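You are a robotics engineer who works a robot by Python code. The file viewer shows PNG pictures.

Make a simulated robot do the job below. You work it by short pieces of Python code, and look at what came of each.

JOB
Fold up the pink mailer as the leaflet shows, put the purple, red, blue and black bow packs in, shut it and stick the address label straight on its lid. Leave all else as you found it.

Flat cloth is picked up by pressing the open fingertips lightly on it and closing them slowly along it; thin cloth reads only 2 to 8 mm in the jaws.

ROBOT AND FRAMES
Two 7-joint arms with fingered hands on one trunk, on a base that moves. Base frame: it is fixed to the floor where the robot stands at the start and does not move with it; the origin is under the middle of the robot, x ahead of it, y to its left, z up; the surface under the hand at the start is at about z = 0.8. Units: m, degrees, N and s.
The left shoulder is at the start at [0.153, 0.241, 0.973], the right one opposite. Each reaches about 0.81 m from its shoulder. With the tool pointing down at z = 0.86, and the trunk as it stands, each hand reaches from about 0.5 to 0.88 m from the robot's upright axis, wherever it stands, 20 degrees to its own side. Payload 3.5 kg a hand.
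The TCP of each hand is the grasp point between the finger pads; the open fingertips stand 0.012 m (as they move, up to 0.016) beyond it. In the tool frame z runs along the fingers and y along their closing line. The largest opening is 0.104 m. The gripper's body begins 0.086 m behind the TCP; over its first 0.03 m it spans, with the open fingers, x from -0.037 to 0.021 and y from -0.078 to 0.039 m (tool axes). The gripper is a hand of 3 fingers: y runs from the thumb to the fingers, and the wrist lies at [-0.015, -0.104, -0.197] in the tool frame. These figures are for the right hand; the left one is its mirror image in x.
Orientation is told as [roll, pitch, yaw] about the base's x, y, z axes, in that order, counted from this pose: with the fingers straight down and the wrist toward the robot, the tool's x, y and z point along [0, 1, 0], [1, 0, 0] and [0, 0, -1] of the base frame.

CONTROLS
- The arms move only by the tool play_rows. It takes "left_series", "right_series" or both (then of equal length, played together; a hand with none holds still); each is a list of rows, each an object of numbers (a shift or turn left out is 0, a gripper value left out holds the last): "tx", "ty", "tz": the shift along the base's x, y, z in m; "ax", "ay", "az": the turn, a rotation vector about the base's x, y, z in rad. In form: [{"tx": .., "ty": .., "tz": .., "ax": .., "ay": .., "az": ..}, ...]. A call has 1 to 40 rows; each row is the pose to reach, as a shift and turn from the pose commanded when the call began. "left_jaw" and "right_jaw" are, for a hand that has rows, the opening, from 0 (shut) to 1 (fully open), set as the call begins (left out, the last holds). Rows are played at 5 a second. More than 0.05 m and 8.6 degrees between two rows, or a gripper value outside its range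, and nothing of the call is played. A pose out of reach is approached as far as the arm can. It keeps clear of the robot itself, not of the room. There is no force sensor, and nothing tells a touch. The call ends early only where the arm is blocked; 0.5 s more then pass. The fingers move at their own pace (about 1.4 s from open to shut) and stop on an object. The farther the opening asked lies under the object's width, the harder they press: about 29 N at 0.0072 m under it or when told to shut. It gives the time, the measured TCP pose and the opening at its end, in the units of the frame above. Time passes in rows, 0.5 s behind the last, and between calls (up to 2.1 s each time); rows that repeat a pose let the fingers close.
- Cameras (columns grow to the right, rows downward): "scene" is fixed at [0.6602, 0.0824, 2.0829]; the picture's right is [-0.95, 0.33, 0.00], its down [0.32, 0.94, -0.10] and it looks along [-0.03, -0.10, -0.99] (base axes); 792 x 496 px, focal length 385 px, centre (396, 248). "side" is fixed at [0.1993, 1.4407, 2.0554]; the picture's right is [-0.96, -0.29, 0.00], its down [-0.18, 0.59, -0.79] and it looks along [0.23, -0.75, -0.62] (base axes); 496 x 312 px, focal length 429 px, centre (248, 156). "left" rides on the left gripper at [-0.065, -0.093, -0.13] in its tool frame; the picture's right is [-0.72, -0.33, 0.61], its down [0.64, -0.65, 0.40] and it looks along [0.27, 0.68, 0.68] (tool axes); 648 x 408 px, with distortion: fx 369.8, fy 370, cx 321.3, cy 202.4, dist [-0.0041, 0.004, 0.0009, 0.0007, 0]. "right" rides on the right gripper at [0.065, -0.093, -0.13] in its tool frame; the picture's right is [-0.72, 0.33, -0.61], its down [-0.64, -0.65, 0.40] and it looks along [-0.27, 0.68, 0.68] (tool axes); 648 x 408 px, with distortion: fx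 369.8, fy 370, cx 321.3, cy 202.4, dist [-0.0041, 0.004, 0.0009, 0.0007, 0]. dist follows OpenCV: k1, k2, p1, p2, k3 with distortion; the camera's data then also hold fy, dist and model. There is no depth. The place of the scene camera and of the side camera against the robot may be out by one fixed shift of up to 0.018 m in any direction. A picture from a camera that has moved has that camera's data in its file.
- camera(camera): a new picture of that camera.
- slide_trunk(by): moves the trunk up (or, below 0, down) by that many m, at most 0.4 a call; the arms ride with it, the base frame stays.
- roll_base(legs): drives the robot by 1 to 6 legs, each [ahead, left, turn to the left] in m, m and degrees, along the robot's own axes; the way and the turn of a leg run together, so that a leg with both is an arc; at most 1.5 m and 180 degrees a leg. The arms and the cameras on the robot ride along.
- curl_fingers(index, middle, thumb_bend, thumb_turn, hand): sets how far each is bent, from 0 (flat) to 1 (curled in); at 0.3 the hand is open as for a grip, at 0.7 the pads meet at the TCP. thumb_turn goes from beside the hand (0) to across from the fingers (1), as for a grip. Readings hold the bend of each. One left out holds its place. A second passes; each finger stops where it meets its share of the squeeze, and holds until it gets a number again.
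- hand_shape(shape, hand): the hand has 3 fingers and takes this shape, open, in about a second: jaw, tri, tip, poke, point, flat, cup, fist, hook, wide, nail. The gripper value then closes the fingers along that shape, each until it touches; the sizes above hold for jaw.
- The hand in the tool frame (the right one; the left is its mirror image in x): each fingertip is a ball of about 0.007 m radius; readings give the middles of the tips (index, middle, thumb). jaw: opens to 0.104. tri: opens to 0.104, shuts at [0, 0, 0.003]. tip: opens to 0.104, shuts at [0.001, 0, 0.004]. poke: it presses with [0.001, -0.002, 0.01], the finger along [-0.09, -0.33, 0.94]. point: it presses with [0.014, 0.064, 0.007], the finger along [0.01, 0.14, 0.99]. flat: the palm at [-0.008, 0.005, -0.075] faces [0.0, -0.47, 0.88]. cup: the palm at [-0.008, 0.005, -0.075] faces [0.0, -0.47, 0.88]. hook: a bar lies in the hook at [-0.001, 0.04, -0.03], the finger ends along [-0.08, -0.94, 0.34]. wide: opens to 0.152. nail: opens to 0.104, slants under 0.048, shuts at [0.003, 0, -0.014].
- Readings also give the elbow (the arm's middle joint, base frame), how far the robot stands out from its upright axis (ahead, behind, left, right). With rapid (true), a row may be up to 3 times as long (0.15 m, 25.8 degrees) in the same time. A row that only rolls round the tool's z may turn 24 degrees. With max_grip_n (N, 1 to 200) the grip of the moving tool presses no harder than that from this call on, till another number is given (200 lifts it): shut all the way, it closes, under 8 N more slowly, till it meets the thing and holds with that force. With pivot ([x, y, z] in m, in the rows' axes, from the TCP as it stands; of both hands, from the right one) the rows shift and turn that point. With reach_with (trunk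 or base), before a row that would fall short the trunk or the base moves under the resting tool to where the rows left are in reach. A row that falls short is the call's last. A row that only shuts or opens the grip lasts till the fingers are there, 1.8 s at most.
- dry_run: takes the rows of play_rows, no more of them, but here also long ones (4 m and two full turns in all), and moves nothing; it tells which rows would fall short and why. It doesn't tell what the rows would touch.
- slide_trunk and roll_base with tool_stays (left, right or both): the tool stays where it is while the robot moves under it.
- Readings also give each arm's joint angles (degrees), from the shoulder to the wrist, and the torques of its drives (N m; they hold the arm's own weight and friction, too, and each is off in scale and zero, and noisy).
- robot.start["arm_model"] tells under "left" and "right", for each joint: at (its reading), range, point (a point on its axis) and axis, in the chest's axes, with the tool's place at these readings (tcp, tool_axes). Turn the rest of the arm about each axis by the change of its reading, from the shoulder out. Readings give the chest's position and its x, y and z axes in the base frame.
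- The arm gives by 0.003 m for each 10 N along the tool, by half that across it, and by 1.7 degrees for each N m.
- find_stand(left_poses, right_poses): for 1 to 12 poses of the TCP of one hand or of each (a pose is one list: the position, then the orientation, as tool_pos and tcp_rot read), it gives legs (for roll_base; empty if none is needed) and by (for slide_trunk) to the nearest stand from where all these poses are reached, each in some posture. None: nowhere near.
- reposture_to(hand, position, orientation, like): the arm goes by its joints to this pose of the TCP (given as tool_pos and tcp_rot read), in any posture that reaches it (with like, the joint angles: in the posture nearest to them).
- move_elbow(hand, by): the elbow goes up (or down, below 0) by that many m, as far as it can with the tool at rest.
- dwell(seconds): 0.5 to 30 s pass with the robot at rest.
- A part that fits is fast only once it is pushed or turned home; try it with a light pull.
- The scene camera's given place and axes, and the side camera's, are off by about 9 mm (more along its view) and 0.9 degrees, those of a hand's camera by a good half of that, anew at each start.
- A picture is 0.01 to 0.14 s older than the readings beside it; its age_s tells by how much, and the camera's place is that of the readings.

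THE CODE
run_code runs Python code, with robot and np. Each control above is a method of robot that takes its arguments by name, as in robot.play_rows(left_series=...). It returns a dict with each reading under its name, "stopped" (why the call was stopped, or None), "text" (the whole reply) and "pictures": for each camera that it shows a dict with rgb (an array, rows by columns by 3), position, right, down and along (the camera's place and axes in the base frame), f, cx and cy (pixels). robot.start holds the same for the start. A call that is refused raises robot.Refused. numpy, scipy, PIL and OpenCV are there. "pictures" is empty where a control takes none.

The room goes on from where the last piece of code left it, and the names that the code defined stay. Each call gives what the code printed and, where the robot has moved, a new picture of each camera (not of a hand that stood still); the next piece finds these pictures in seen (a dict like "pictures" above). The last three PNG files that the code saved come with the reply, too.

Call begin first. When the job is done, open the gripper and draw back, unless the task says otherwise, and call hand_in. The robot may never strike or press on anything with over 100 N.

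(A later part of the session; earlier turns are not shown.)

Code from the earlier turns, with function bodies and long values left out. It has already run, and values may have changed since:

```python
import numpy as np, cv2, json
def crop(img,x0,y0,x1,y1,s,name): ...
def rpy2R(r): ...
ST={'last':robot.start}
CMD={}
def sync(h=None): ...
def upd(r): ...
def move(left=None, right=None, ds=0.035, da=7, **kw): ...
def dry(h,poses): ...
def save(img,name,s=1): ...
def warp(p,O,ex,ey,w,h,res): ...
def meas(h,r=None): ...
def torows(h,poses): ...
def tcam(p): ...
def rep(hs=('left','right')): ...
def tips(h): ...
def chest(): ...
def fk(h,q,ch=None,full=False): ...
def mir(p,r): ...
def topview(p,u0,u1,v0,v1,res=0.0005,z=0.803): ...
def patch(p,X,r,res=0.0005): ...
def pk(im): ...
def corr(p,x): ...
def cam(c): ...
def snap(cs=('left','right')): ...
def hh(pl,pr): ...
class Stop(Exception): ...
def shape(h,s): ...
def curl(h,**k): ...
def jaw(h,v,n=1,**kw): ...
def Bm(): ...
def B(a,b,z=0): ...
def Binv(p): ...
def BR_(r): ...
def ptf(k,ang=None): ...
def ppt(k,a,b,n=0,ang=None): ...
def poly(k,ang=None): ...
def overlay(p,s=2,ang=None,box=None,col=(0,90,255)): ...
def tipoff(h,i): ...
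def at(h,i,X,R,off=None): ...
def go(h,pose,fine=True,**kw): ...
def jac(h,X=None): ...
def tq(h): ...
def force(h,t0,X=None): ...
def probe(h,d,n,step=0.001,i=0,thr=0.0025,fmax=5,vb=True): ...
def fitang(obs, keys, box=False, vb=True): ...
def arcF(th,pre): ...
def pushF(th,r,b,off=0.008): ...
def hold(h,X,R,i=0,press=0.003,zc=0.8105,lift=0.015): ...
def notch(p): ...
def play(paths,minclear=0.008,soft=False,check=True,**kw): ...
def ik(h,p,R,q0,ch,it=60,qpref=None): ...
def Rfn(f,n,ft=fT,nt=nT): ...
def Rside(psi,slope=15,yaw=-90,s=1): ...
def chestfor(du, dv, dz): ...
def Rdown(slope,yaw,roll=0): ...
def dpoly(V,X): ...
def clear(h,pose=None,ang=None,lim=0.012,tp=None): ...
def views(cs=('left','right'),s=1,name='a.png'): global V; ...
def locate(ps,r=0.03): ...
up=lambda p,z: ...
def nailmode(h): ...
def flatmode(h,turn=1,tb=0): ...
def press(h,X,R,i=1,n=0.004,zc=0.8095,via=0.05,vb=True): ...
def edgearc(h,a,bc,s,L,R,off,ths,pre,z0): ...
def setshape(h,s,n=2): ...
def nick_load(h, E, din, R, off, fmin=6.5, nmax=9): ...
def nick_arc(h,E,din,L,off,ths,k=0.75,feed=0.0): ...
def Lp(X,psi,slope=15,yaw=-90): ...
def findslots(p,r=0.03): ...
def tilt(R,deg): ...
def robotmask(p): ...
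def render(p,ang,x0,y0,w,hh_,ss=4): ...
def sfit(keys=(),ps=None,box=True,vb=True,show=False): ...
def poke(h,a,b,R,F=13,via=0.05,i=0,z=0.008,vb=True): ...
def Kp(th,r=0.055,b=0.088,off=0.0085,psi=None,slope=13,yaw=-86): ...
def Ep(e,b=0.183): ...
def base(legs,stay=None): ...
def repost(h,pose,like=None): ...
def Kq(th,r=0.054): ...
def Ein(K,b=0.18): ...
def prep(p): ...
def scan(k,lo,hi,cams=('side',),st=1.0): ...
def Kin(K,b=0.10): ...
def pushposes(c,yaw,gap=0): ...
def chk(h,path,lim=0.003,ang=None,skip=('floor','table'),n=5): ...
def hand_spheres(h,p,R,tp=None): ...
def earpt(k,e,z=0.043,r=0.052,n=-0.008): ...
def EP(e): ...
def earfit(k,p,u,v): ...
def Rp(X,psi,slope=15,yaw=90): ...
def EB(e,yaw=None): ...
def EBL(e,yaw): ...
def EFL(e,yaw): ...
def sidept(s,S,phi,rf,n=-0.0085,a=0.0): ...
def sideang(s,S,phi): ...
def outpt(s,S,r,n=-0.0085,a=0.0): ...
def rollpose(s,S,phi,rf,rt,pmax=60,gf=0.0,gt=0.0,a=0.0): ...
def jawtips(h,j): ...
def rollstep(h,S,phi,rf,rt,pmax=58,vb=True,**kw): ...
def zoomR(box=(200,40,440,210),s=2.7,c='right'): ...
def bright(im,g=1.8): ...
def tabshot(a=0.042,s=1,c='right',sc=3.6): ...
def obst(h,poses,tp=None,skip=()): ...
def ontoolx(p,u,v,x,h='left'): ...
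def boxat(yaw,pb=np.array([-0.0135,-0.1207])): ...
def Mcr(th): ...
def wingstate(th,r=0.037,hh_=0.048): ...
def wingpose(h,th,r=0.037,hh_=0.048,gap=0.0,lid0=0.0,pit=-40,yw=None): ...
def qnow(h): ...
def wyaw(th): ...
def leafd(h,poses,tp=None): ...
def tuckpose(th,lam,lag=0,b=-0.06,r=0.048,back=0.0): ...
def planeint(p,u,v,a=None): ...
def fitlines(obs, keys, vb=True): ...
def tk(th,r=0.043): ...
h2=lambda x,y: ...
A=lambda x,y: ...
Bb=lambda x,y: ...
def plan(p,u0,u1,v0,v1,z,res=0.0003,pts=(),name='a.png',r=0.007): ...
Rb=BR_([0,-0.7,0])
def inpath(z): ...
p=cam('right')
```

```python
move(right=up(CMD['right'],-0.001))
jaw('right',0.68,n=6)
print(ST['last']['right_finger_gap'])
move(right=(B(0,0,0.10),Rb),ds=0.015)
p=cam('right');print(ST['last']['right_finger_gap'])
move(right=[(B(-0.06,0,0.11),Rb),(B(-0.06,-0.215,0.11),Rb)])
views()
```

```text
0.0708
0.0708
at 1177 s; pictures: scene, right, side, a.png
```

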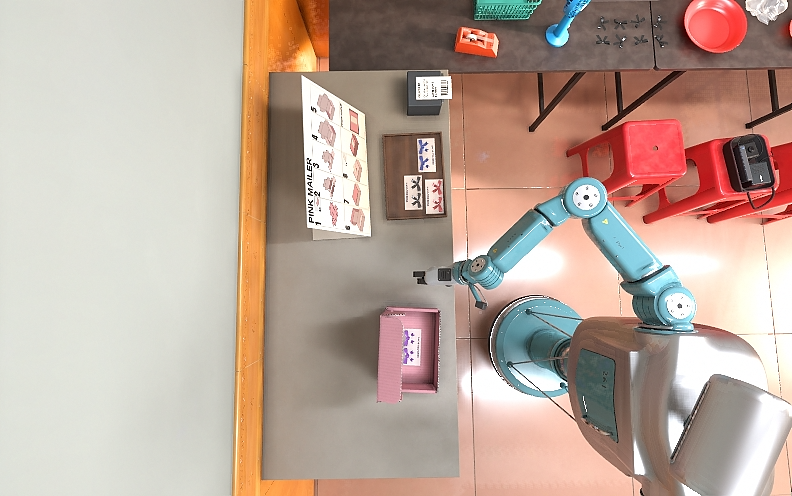

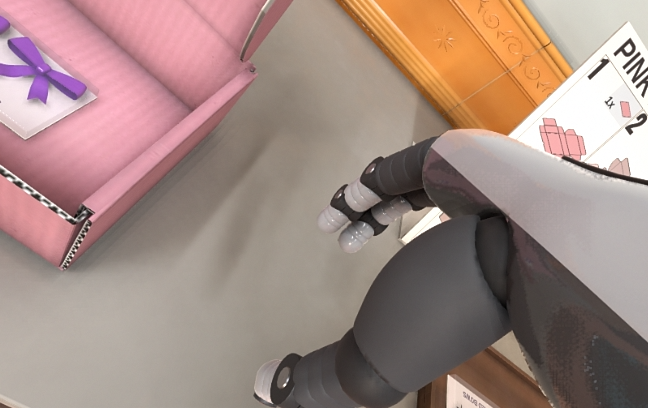

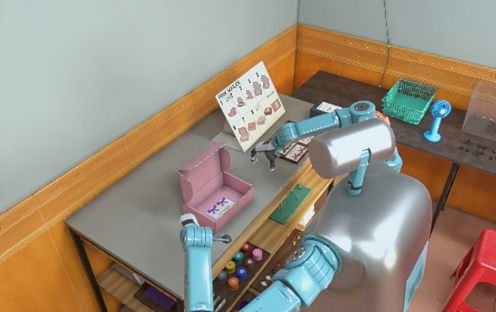

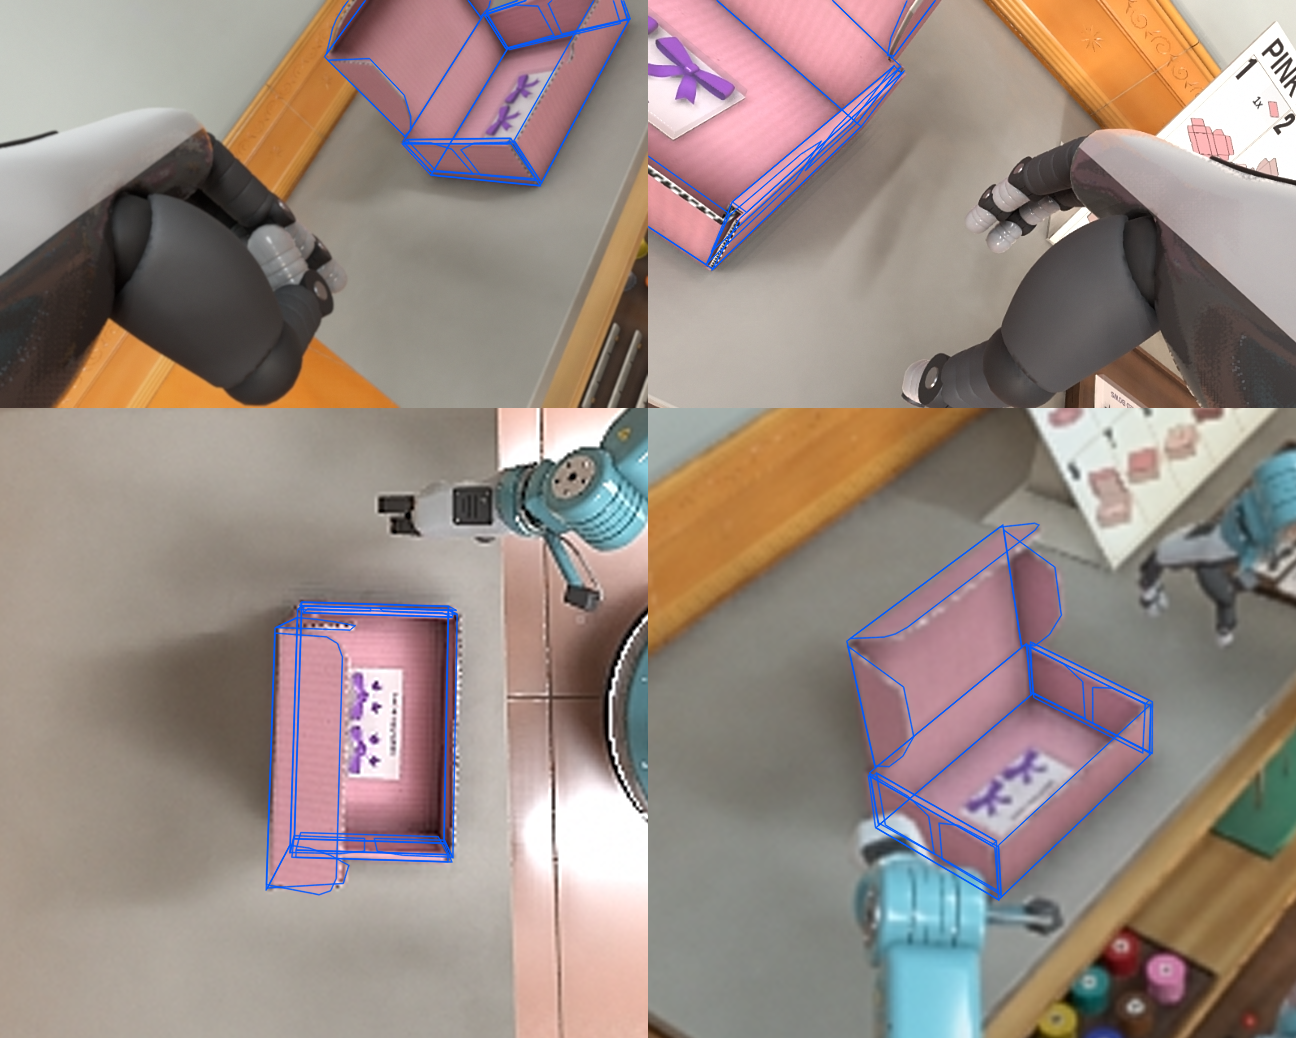

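```python
base([[0,-0.33,0]])
go('right',(np.array([0.47,-0.10,0.90]),rpy2R([0,-0.7,2])),right_jaw=0.2)
p=cam('right');save(p['rgb'],'b.png',2)
plan(p,0.40,0.68,-0.15,0.10,0.8078,res=0.0003);
```

```text
base [-0.082   0.2403] -0.6 []
at 1181 s; pictures: scene, right, left, side, b.png, a.png
```

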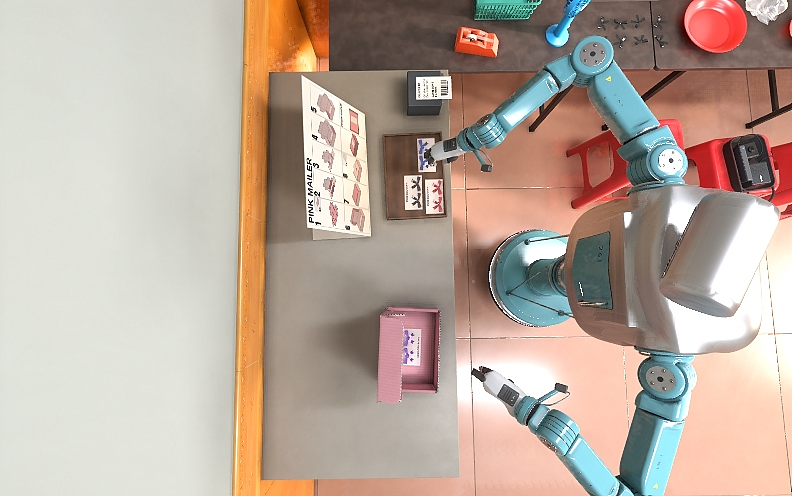

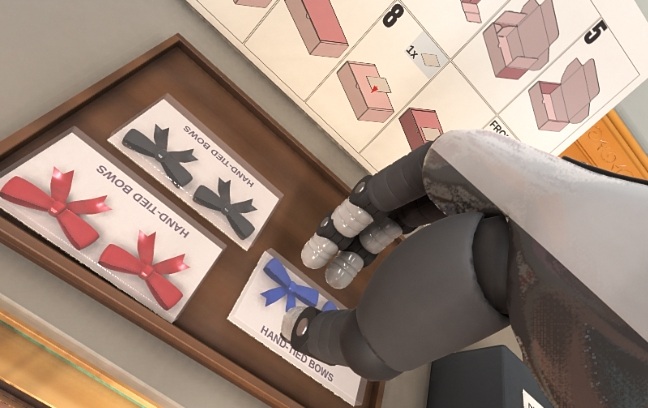

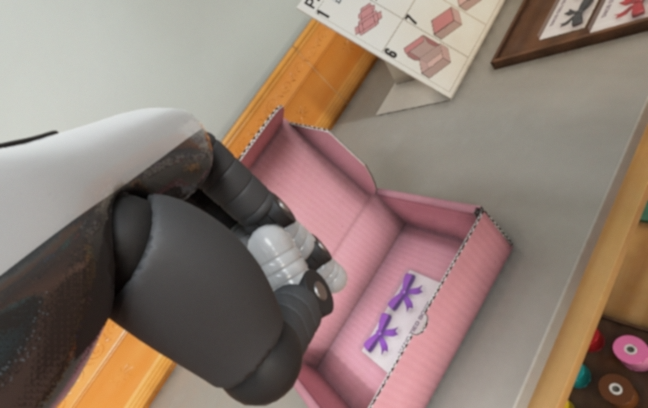

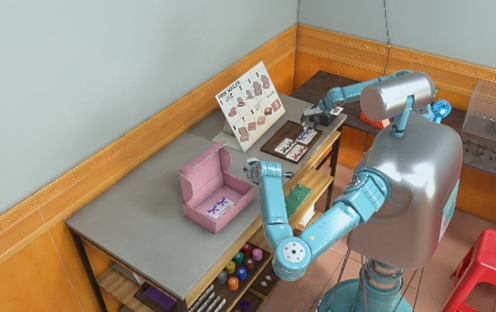

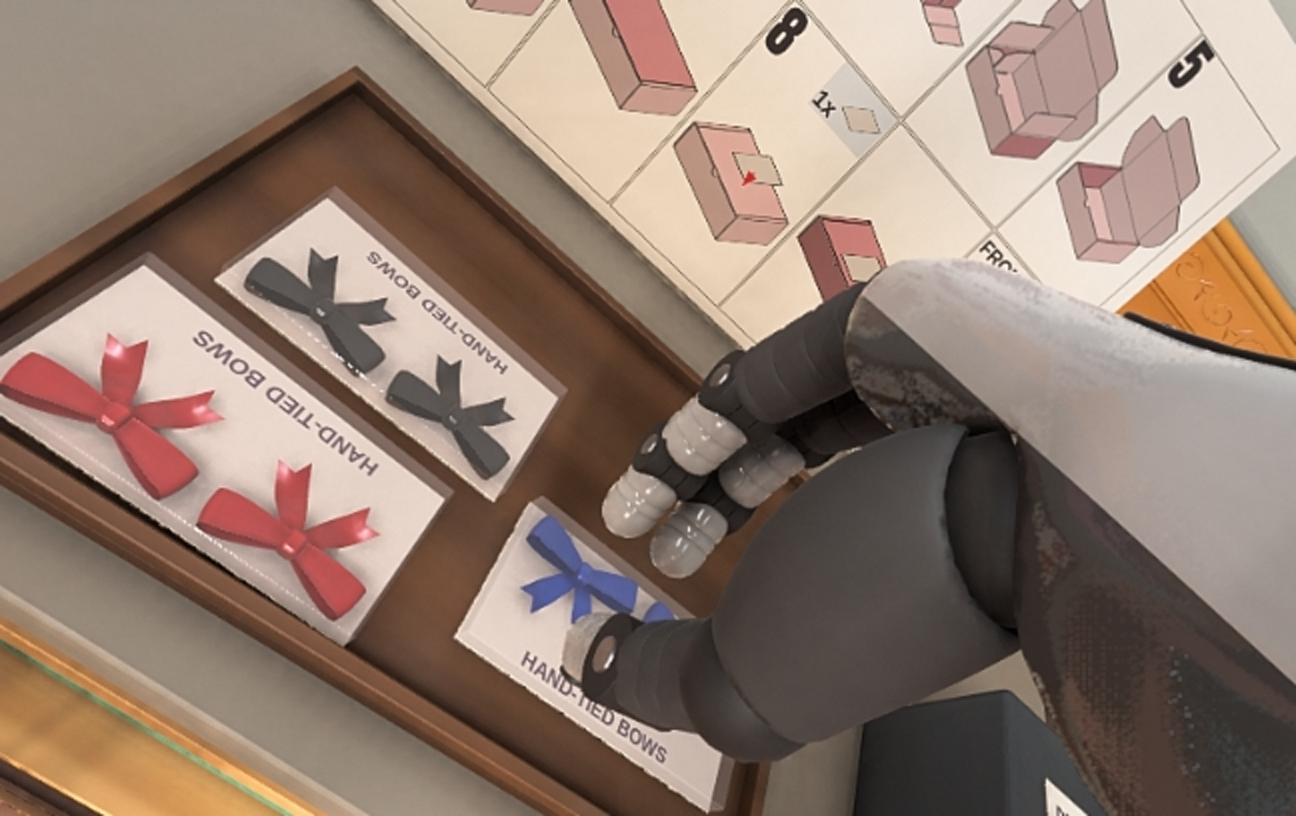

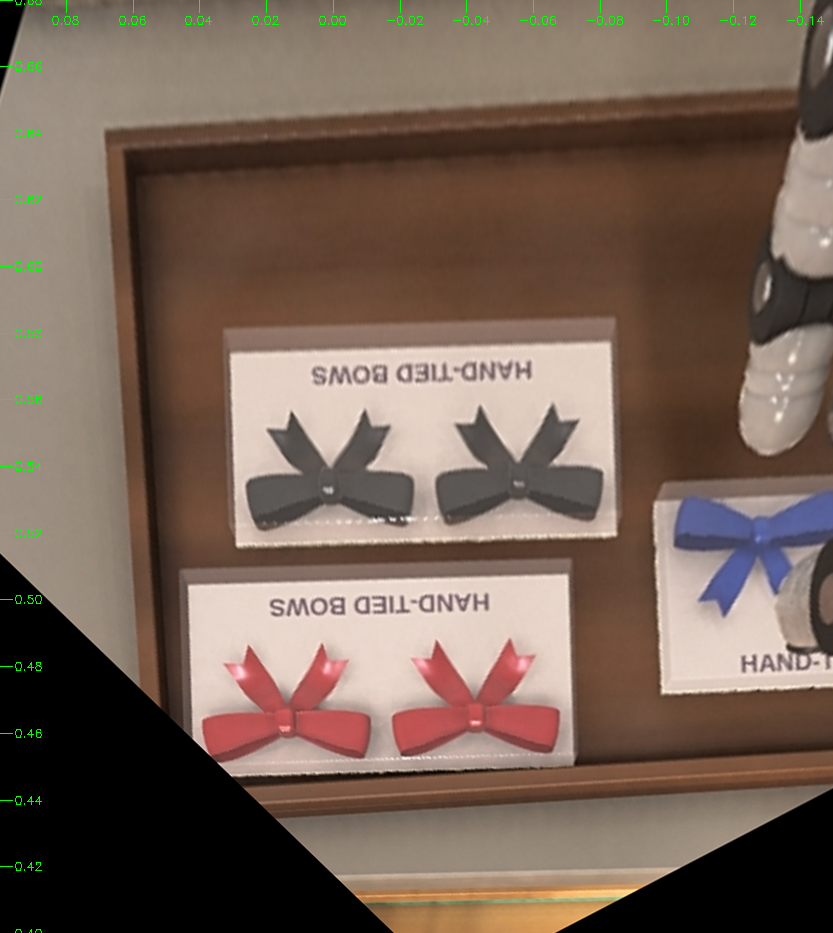

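```python
Rt=rpy2R([0,-0.7,2])
def dragtop(c,du,dv=0):
    go('right',[(np.r_[c,0.86],Rt),(np.r_[c,0.834],Rt)]);sync('right')
    probe('right',[0,0,-1],10,step=0.001,thr=0.002,fmax=3.0)
    print('tcp',meas('right')[0],'cmd',CMD['right'][0])
    move(right=(CMD['right'][0]+[du,dv,0],None),ds=0.005)
    print('tcp',meas('right')[0],'cmd',CMD['right'][0])
    move(right=up(CMD['right'],0.03),ds=0.01)
dragtop([0.5465,-0.026],0.030)
go('right',(np.array([0.49,-0.09,0.89]),Rt))
p=cam('right');plan(p,0.40,0.68,-0.15,0.10,0.8078,res=0.0003);
```

```text
0 tip [ 0.5652 -0.0206  0.8292] lag 0.0004 F [-0.4 -0.3  0.2]
1 tip [ 0.5647 -0.0205  0.8268] lag -0.0010 F [-1.1 -0.2  0.6]
2 tip [ 0.5647 -0.0206  0.8265] lag -0.0003 F [-1.7 -0.5  1.2]
3 tip [ 0.5651 -0.0202  0.8273] lag 0.0015 F [-0.9 -0.4  1.4]
4 tip [ 0.5641 -0.0203  0.8261] lag 0.0013 F [-2.9 -0.9  5.5]
tcp [ 0.546  -0.0263  0.8304] cmd [ 0.5452 -0.0259  0.8291]
tcp [ 0.5764 -0.0275  0.8299] cmd [ 0.5752 -0.0259  0.8291]
at 1189 s; pictures: scene, right, side, a.png
```

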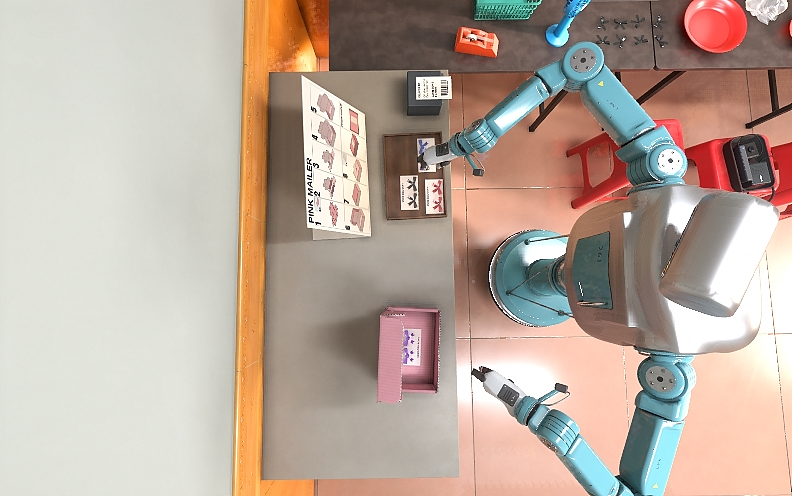

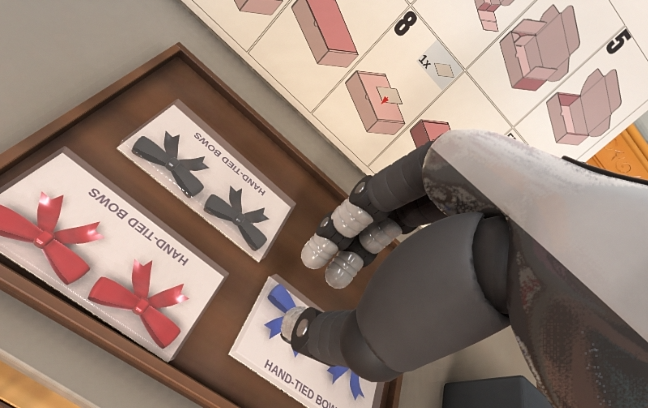

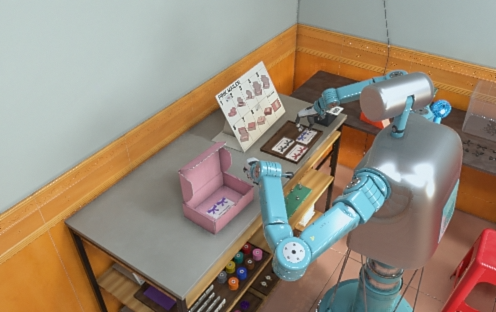

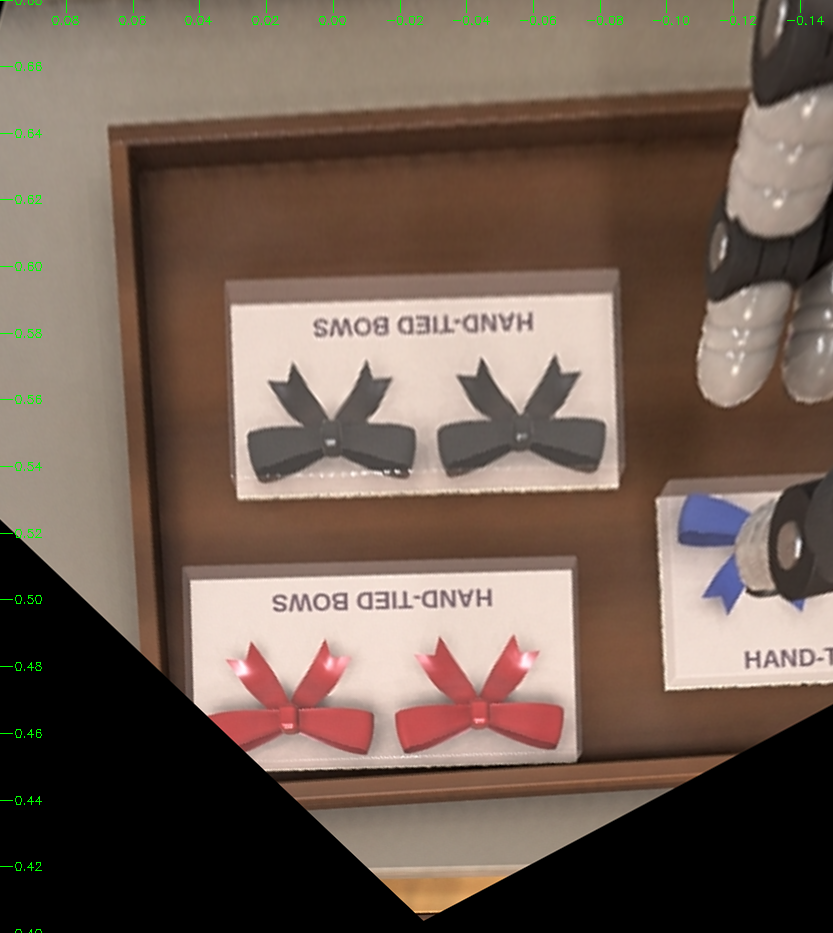

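```python
def dragtop(c,du,dv=0,z=0.8275):
    go('right',[(np.r_[c,0.855],Rt),(np.r_[c,0.836],Rt)])
    move(right=(np.r_[c,z],Rt),ds=0.003)
    print('tcp',meas('right')[0],'cmd',CMD['right'][0])
    move(right=(CMD['right'][0]+[du,dv,0],None),ds=0.004)
    print('tcp',meas('right')[0],'cmd',CMD['right'][0])
    move(right=up(CMD['right'],0.025),ds=0.01)
dragtop([0.561,-0.026],0.016)
dragtop([0.478,-0.013],0.020)
go('right',(np.array([0.49,-0.09,0.89]),Rt),right_jaw=0.67)
p=cam('right');plan(p,0.40,0.68,-0.15,0.10,0.8078,res=0.0003);
```

```text
tcp [ 0.5608 -0.0267  0.8302] cmd [ 0.561  -0.026   0.8275]
tcp [ 0.5766 -0.0268  0.8305] cmd [ 0.577  -0.026   0.8275]
tcp [ 0.4785 -0.011   0.8297] cmd [ 0.478  -0.013   0.8275]
tcp [ 0.4975 -0.013   0.8306] cmd [ 0.498  -0.013   0.8275]
at 1199 s; pictures: scene, right, side, a.png
```

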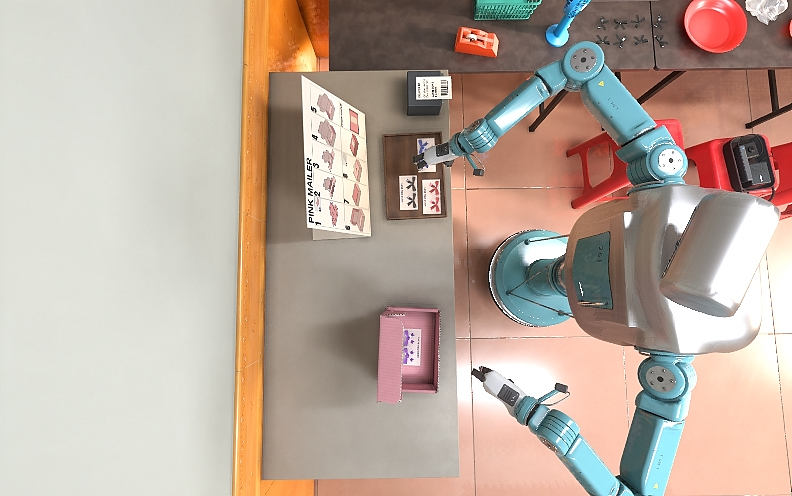

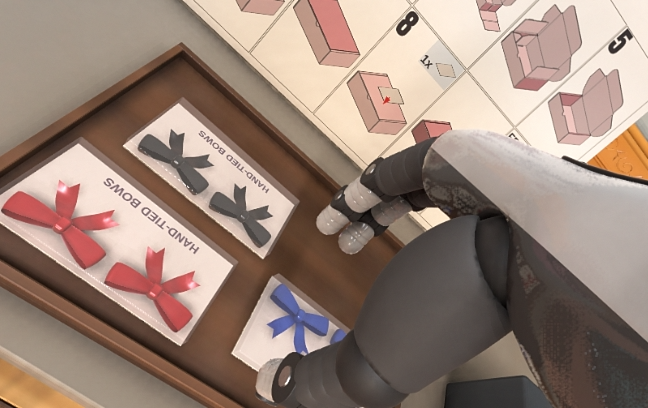

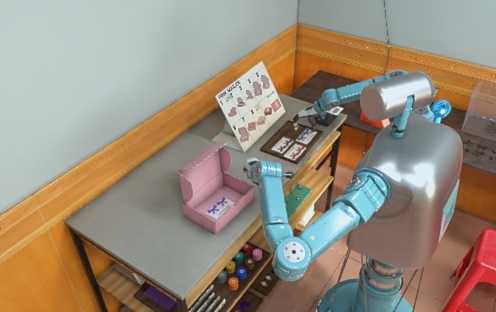

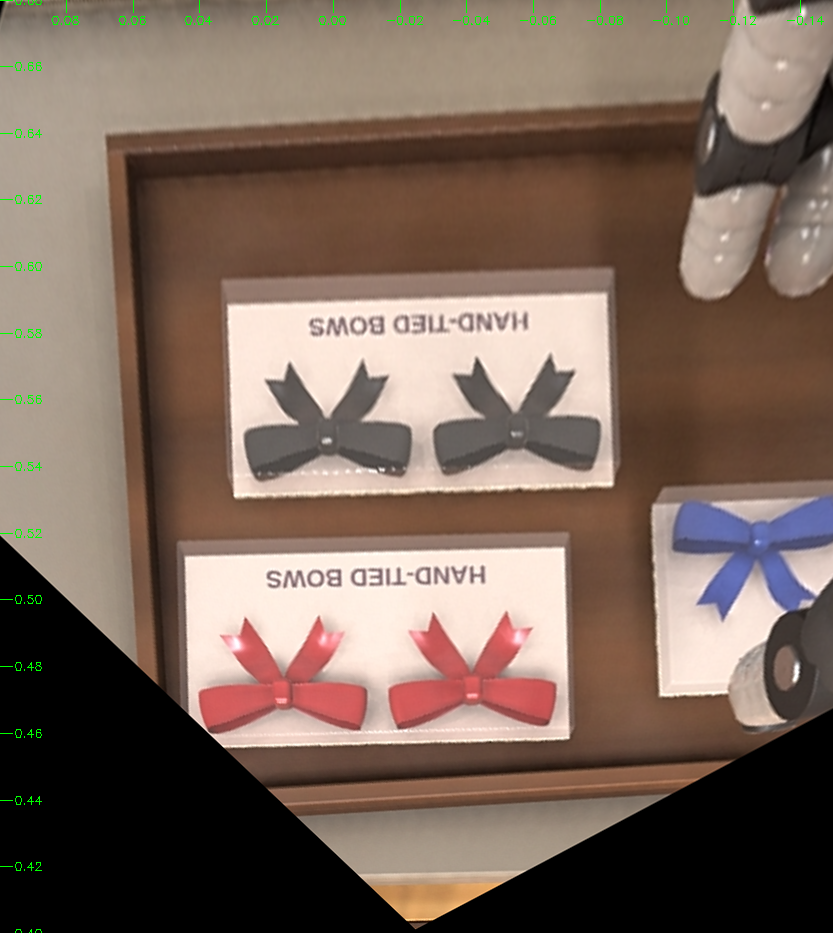

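```python
jaw('right',0.2,n=5,max_grip_n=200)
def dragtop(c,du,dv=0,z=0.8275):
    go('right',[(np.r_[c,0.855],Rt),(np.r_[c,0.836],Rt)]);q0=tq('right')
    move(right=(np.r_[c,z],Rt),ds=0.003)
    print('tips',tips('right').round(4).tolist(),force('right',q0).round(1));pa=cam('right')
    move(right=(CMD['right'][0]+[du,dv,0],None),ds=0.004)
    print('tips',tips('right').round(4).tolist(),force('right',q0).round(1));pb=cam('right')
    move(right=up(CMD['right'],0.025),ds=0.01)
    save(np.hstack([pa['rgb'],pb['rgb']]),'b.png')
dragtop([0.562,-0.026],0.016,z=0.826)
go('right',(np.array([0.49,-0.09,0.89]),Rt))
p=cam('right');plan(p,0.40,0.68,-0.15,0.10,0.8078,res=0.0003);
```

```text
tips [[0.5814, -0.0182, 0.8262], [0.5806, -0.0356, 0.826], [0.5454, -0.027, 0.8269]] [-3.5 -0.6  9. ]
tips [[0.5951, -0.0192, 0.8256], [0.5961, -0.0366, 0.8255], [0.5613, -0.0269, 0.8277]] [-3.  -0.3  7.5]
at 1206 s; pictures: scene, right, side, b.png, a.png
```

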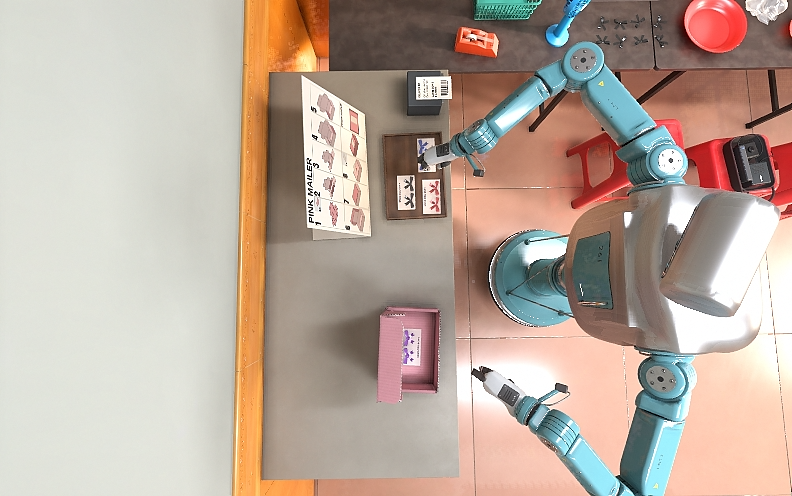

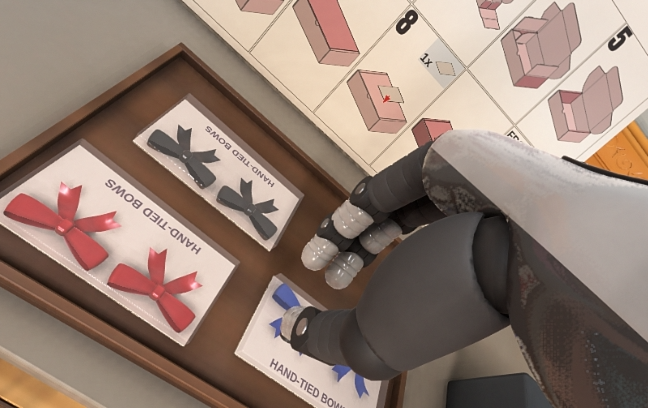

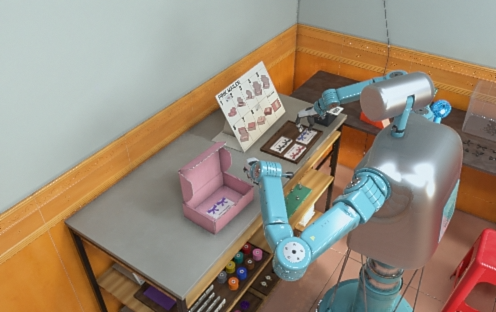

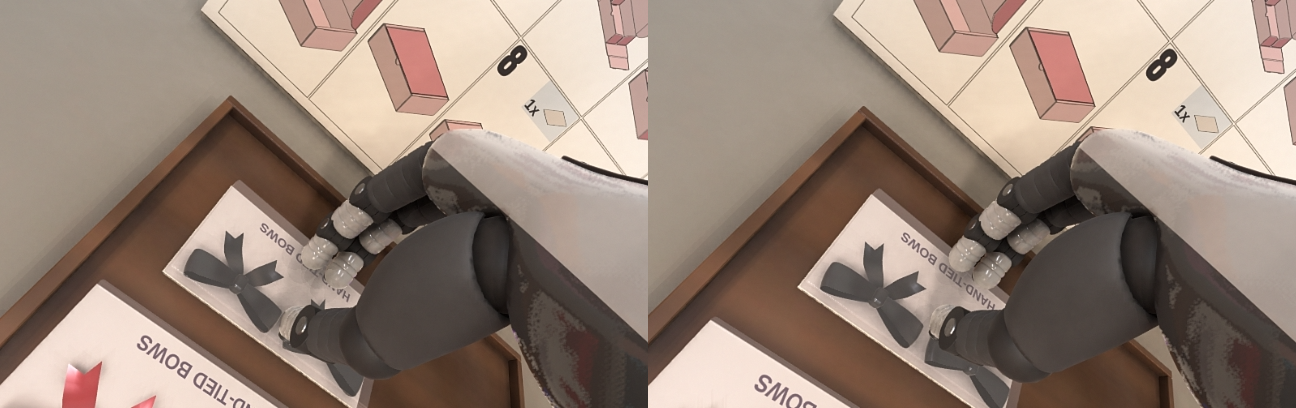

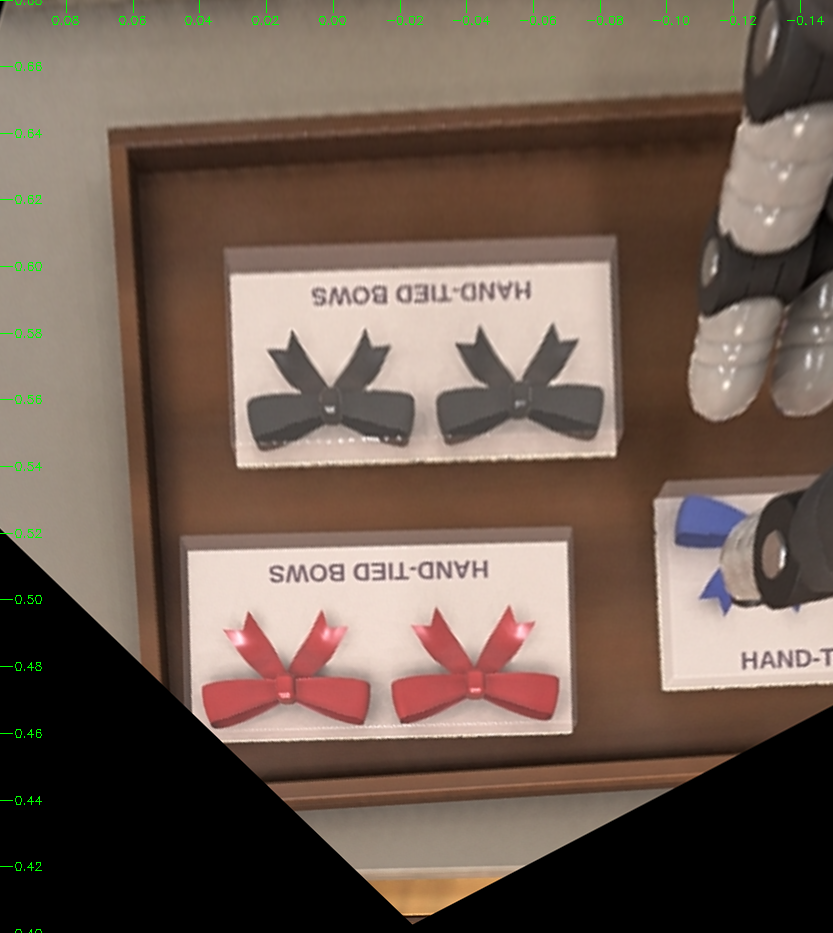

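```python
dragtop([0.567,-0.026],0.016,z=0.8265)
dragtop([0.485,-0.013],0.016,z=0.8265)
go('right',(np.array([0.495,-0.012,0.85]),Rt),right_jaw=0.65)
jaw('right',0.65,n=3)
p=cam('right');plan(p,0.40,0.68,-0.15,0.10,0.8078,res=0.0003,pts=tips('right'));
```

```text
tips [[0.5846, -0.0162, 0.8262], [0.5848, -0.0332, 0.8257], [0.5487, -0.0246, 0.8274]] [-5.2 -1.7 13.2]
tips [[0.6017, -0.0171, 0.8261], [0.6018, -0.0341, 0.8255], [0.568, -0.0228, 0.8264]] [-5.4 -1.  10.1]
tips [[0.5045, -0.0074, 0.8257], [0.5068, -0.024, 0.8252], [0.4698, -0.0142, 0.8259]] [-2.7 -0.6  8.4]
tips [[0.5203, -0.0065, 0.8251], [0.5221, -0.0234, 0.8251], [0.4851, -0.0137, 0.826]] [-5.  -0.9  9.5]
at 1219 s; pictures: scene, right, side, b.png, a.png
```

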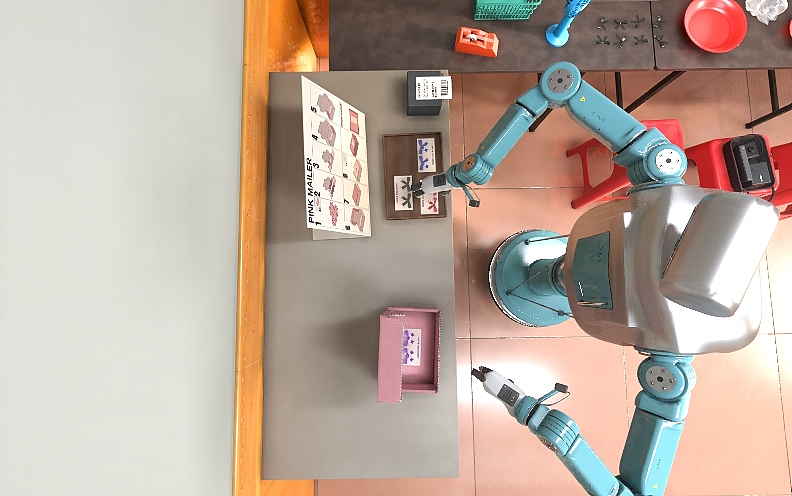

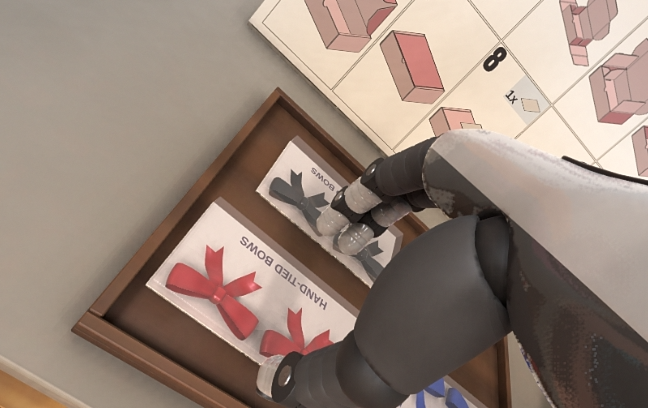

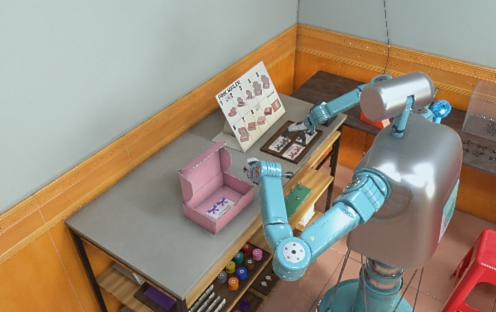

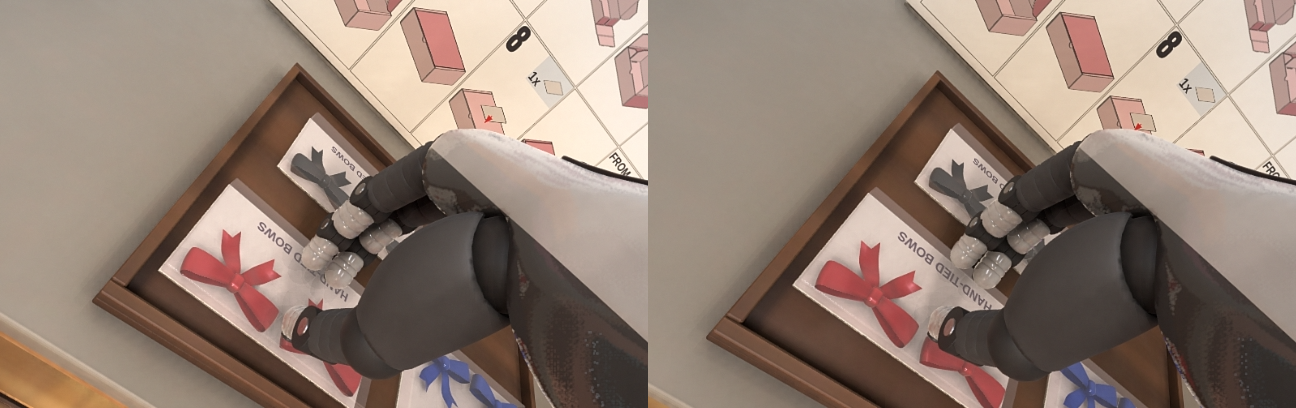

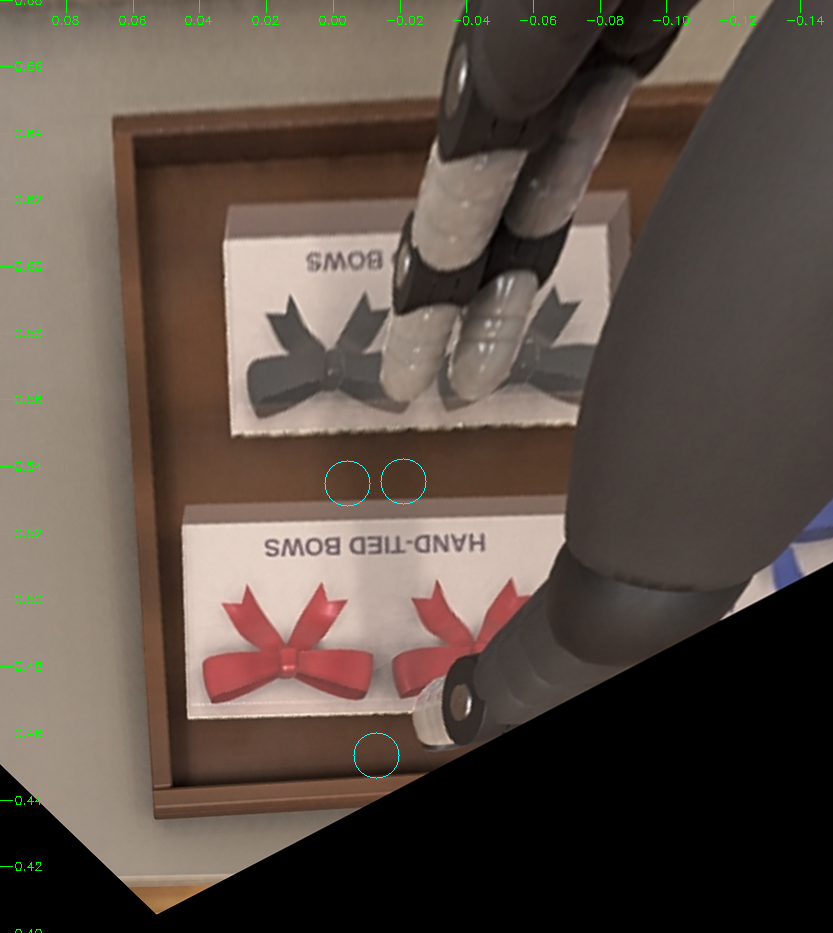

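```python
def pickpack(c,yw):
    R=rpy2R([0,-0.7,yw])
    go('right',(np.r_[c,0.826],R),ds=0.008);q0=tq('right')
    move(right=(np.r_[c,0.817],R),ds=0.002)
    t=tips('right');print('down',t.round(4).tolist(),force('right',q0).round(1))
    if t[:,2].max()>0.8185: raise Stop('tips high')
    move(right=up(CMD['right'],0.001))
    jaw('right',0.0,n=10,max_grip_n=7)
    print('closed',tips('right').round(4).tolist(),ST['last']['right_finger_gap'])
    move(right=up(CMD['right'],0.03),ds=0.006)
    print('lifted',ST['last']['right_finger_gap'])
pickpack([0.4965,-0.013],1.6)
```

```text
down [[0.5348, -0.0051, 0.8153], [0.5354, -0.022, 0.8152], [0.4541, -0.0131, 0.816]] [ 0.5 -0.   4.6]
closed [[0.5266, -0.0074, 0.8177], [0.5268, -0.0239, 0.8174], [0.4573, -0.0146, 0.8163]] 0.0519
lifted 0.0272
at 1226 s; pictures: scene, right, side
```

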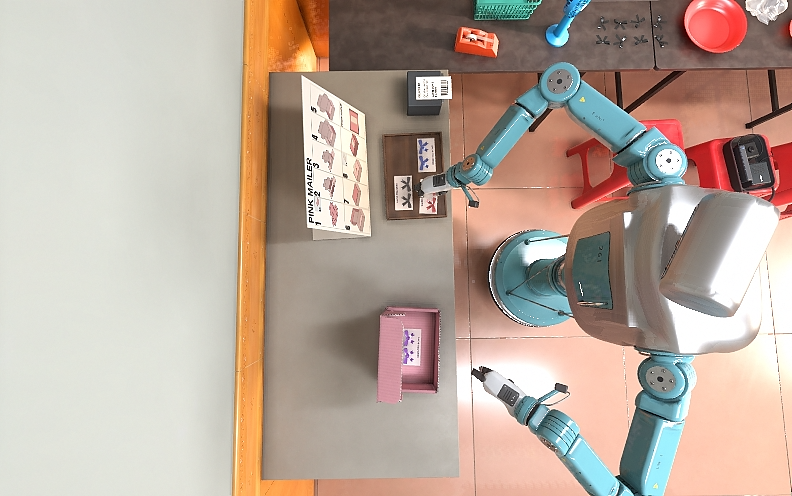

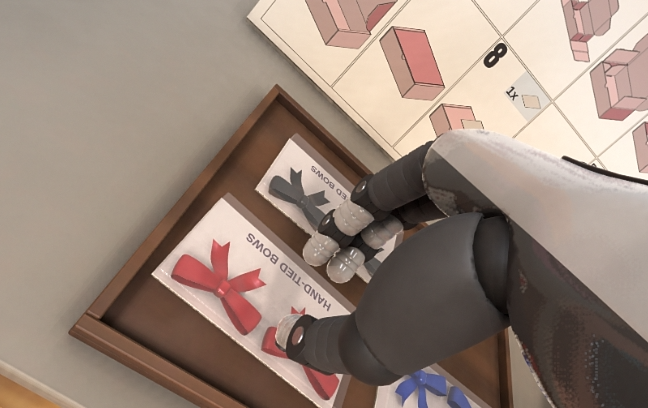

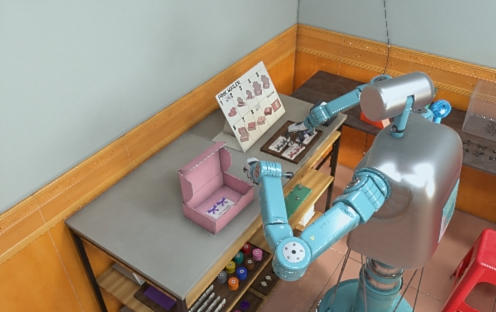

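```python
jaw('right',0.65,n=6)
p=cam('right');plan(p,0.40,0.68,-0.15,0.10,0.8078,res=0.0003,pts=tips('right'));print(tips('right'))
```

```text
[[ 0.5354 -0.0055  0.8449]
 [ 0.5363 -0.0224  0.8449]
 [ 0.4536 -0.0135  0.8447]]
at 1229 s; pictures: scene, right, side, a.png
```

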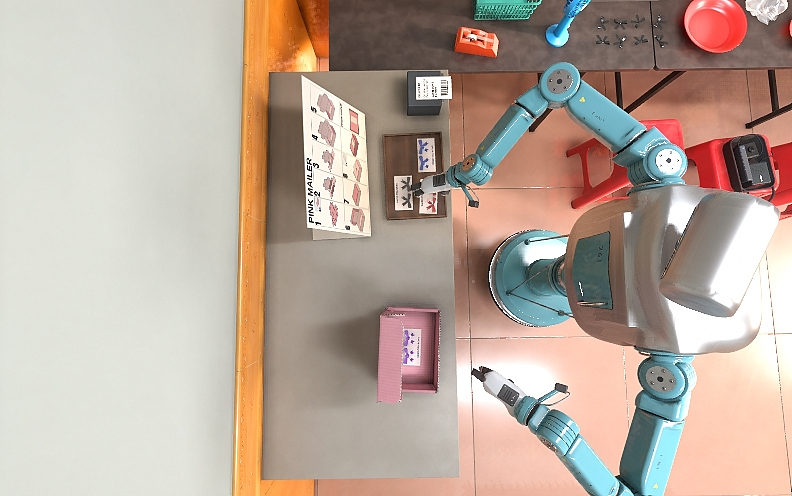

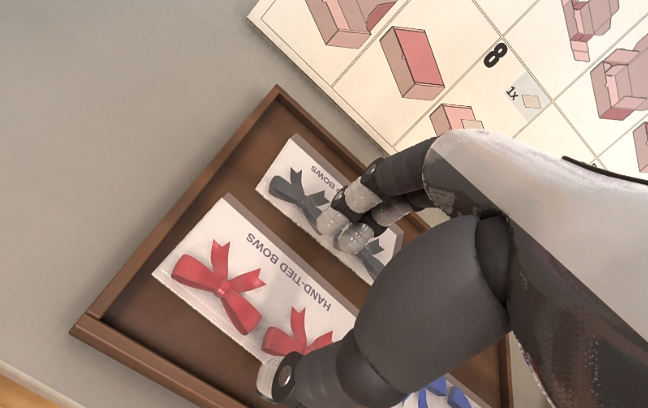

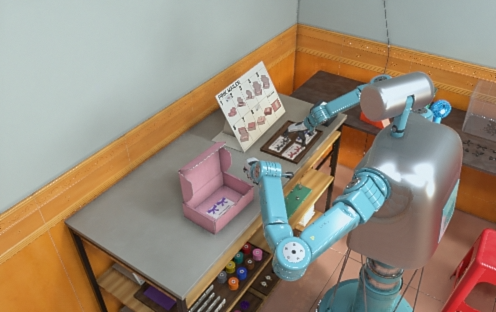

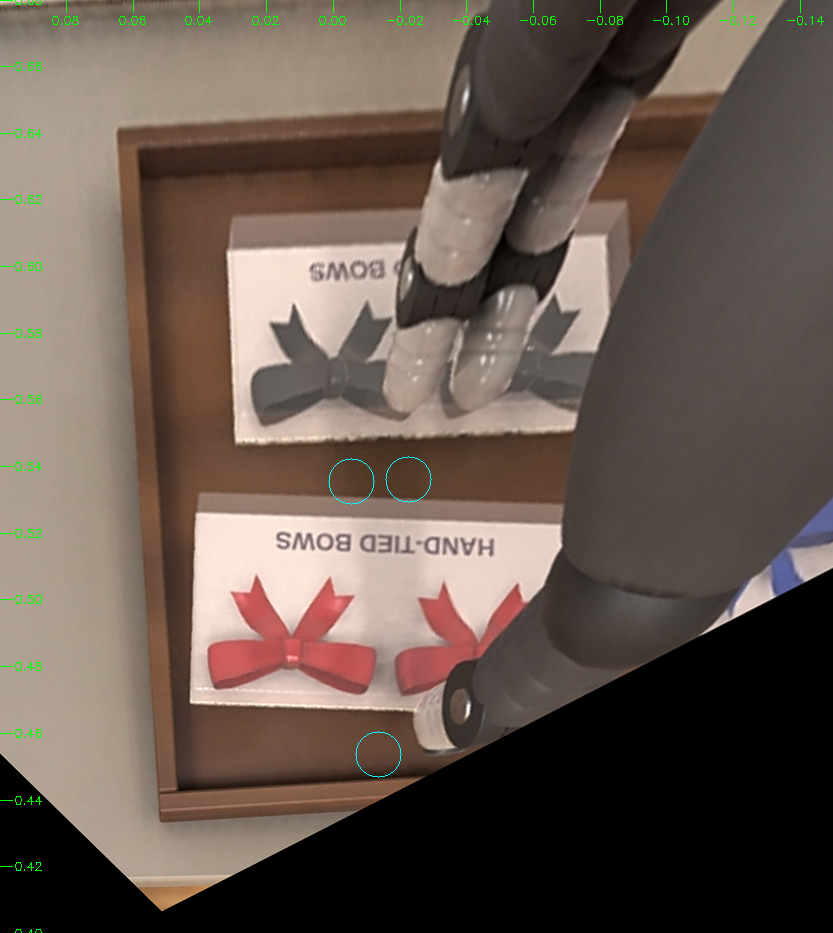

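```python
def pickpack(c,yw,g=5):
    R=rpy2R([0,-1.2,yw])
    go('right',(np.r_[c,0.826],R),ds=0.008);q0=tq('right')
    move(right=(np.r_[c,0.8165],R),ds=0.002)
    t=tips('right');print('down',t.round(4).tolist(),force('right',q0).round(1))
    if t[:,2].max()>0.8185: raise Stop('tips high')
    jaw('right',0.0,n=10,max_grip_n=g)
    print('closed',tips('right').round(4).tolist(),ST['last']['right_finger_gap'],force('right',q0).round(1),ST['last']['right_fingertips'])
    for k in range(3):
        if tips('right')[:,2].max()<0.8163: break
        move(right=up(CMD['right'],-0.001))
        print(' press',tips('right').round(4).tolist(),ST['last']['right_finger_gap'],force('right',q0).round(1))
    move(right=(np.r_[c,0.825],R),ds=0.002)
    print('lifted',tips('right').round(4).tolist(),ST['last']['right_finger_gap'],ST['last']['right_fingertips'])
    p=cam('right');crop(p['rgb'],130,130,420,408,4,'a.png')
pickpack([0.4965,-0.014],-1.8)
```

```text
down [[0.5388, -0.0073, 0.8176], [0.5387, -0.0242, 0.8176], [0.4555, -0.0103, 0.816]] [-2.9 -0.7  7.8]
closed [[0.528, -0.0076, 0.816], [0.5276, -0.0242, 0.8163], [0.4586, -0.0107, 0.8163]] 0.0528 [-3.5 -0.2  6.7] [[0.0059, 0.0296, 0.0041], [-0.0107, 0.0298, 0.0038], [0.0005, -0.0396, 0.0026]]
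 press [[0.528, -0.0076, 0.816], [0.5277, -0.0242, 0.8163], [0.4586, -0.0109, 0.8163]] 0.0528 [-3.9  0.   7.7]
 press [[0.5281, -0.0079, 0.816], [0.5277, -0.0245, 0.8163], [0.4587, -0.011, 0.8163]] 0.0528 [-5.3 -0.3 10.7]
 press [[0.5282, -0.0075, 0.8159], [0.5279, -0.0241, 0.8162], [0.4589, -0.0106, 0.8163]] 0.0528 [-6.3 -1.1 14.5]
lifted [[0.5298, -0.0099, 0.8226], [0.5297, -0.0262, 0.8231], [0.4607, -0.0147, 0.8223]] 0.0523 [[0.0058, 0.0307, 0.005], [-0.0105, 0.0311, 0.0045], [-0.0013, -0.0382, 0.0037]]
at 1237 s; pictures: scene, right, side, a.png
```

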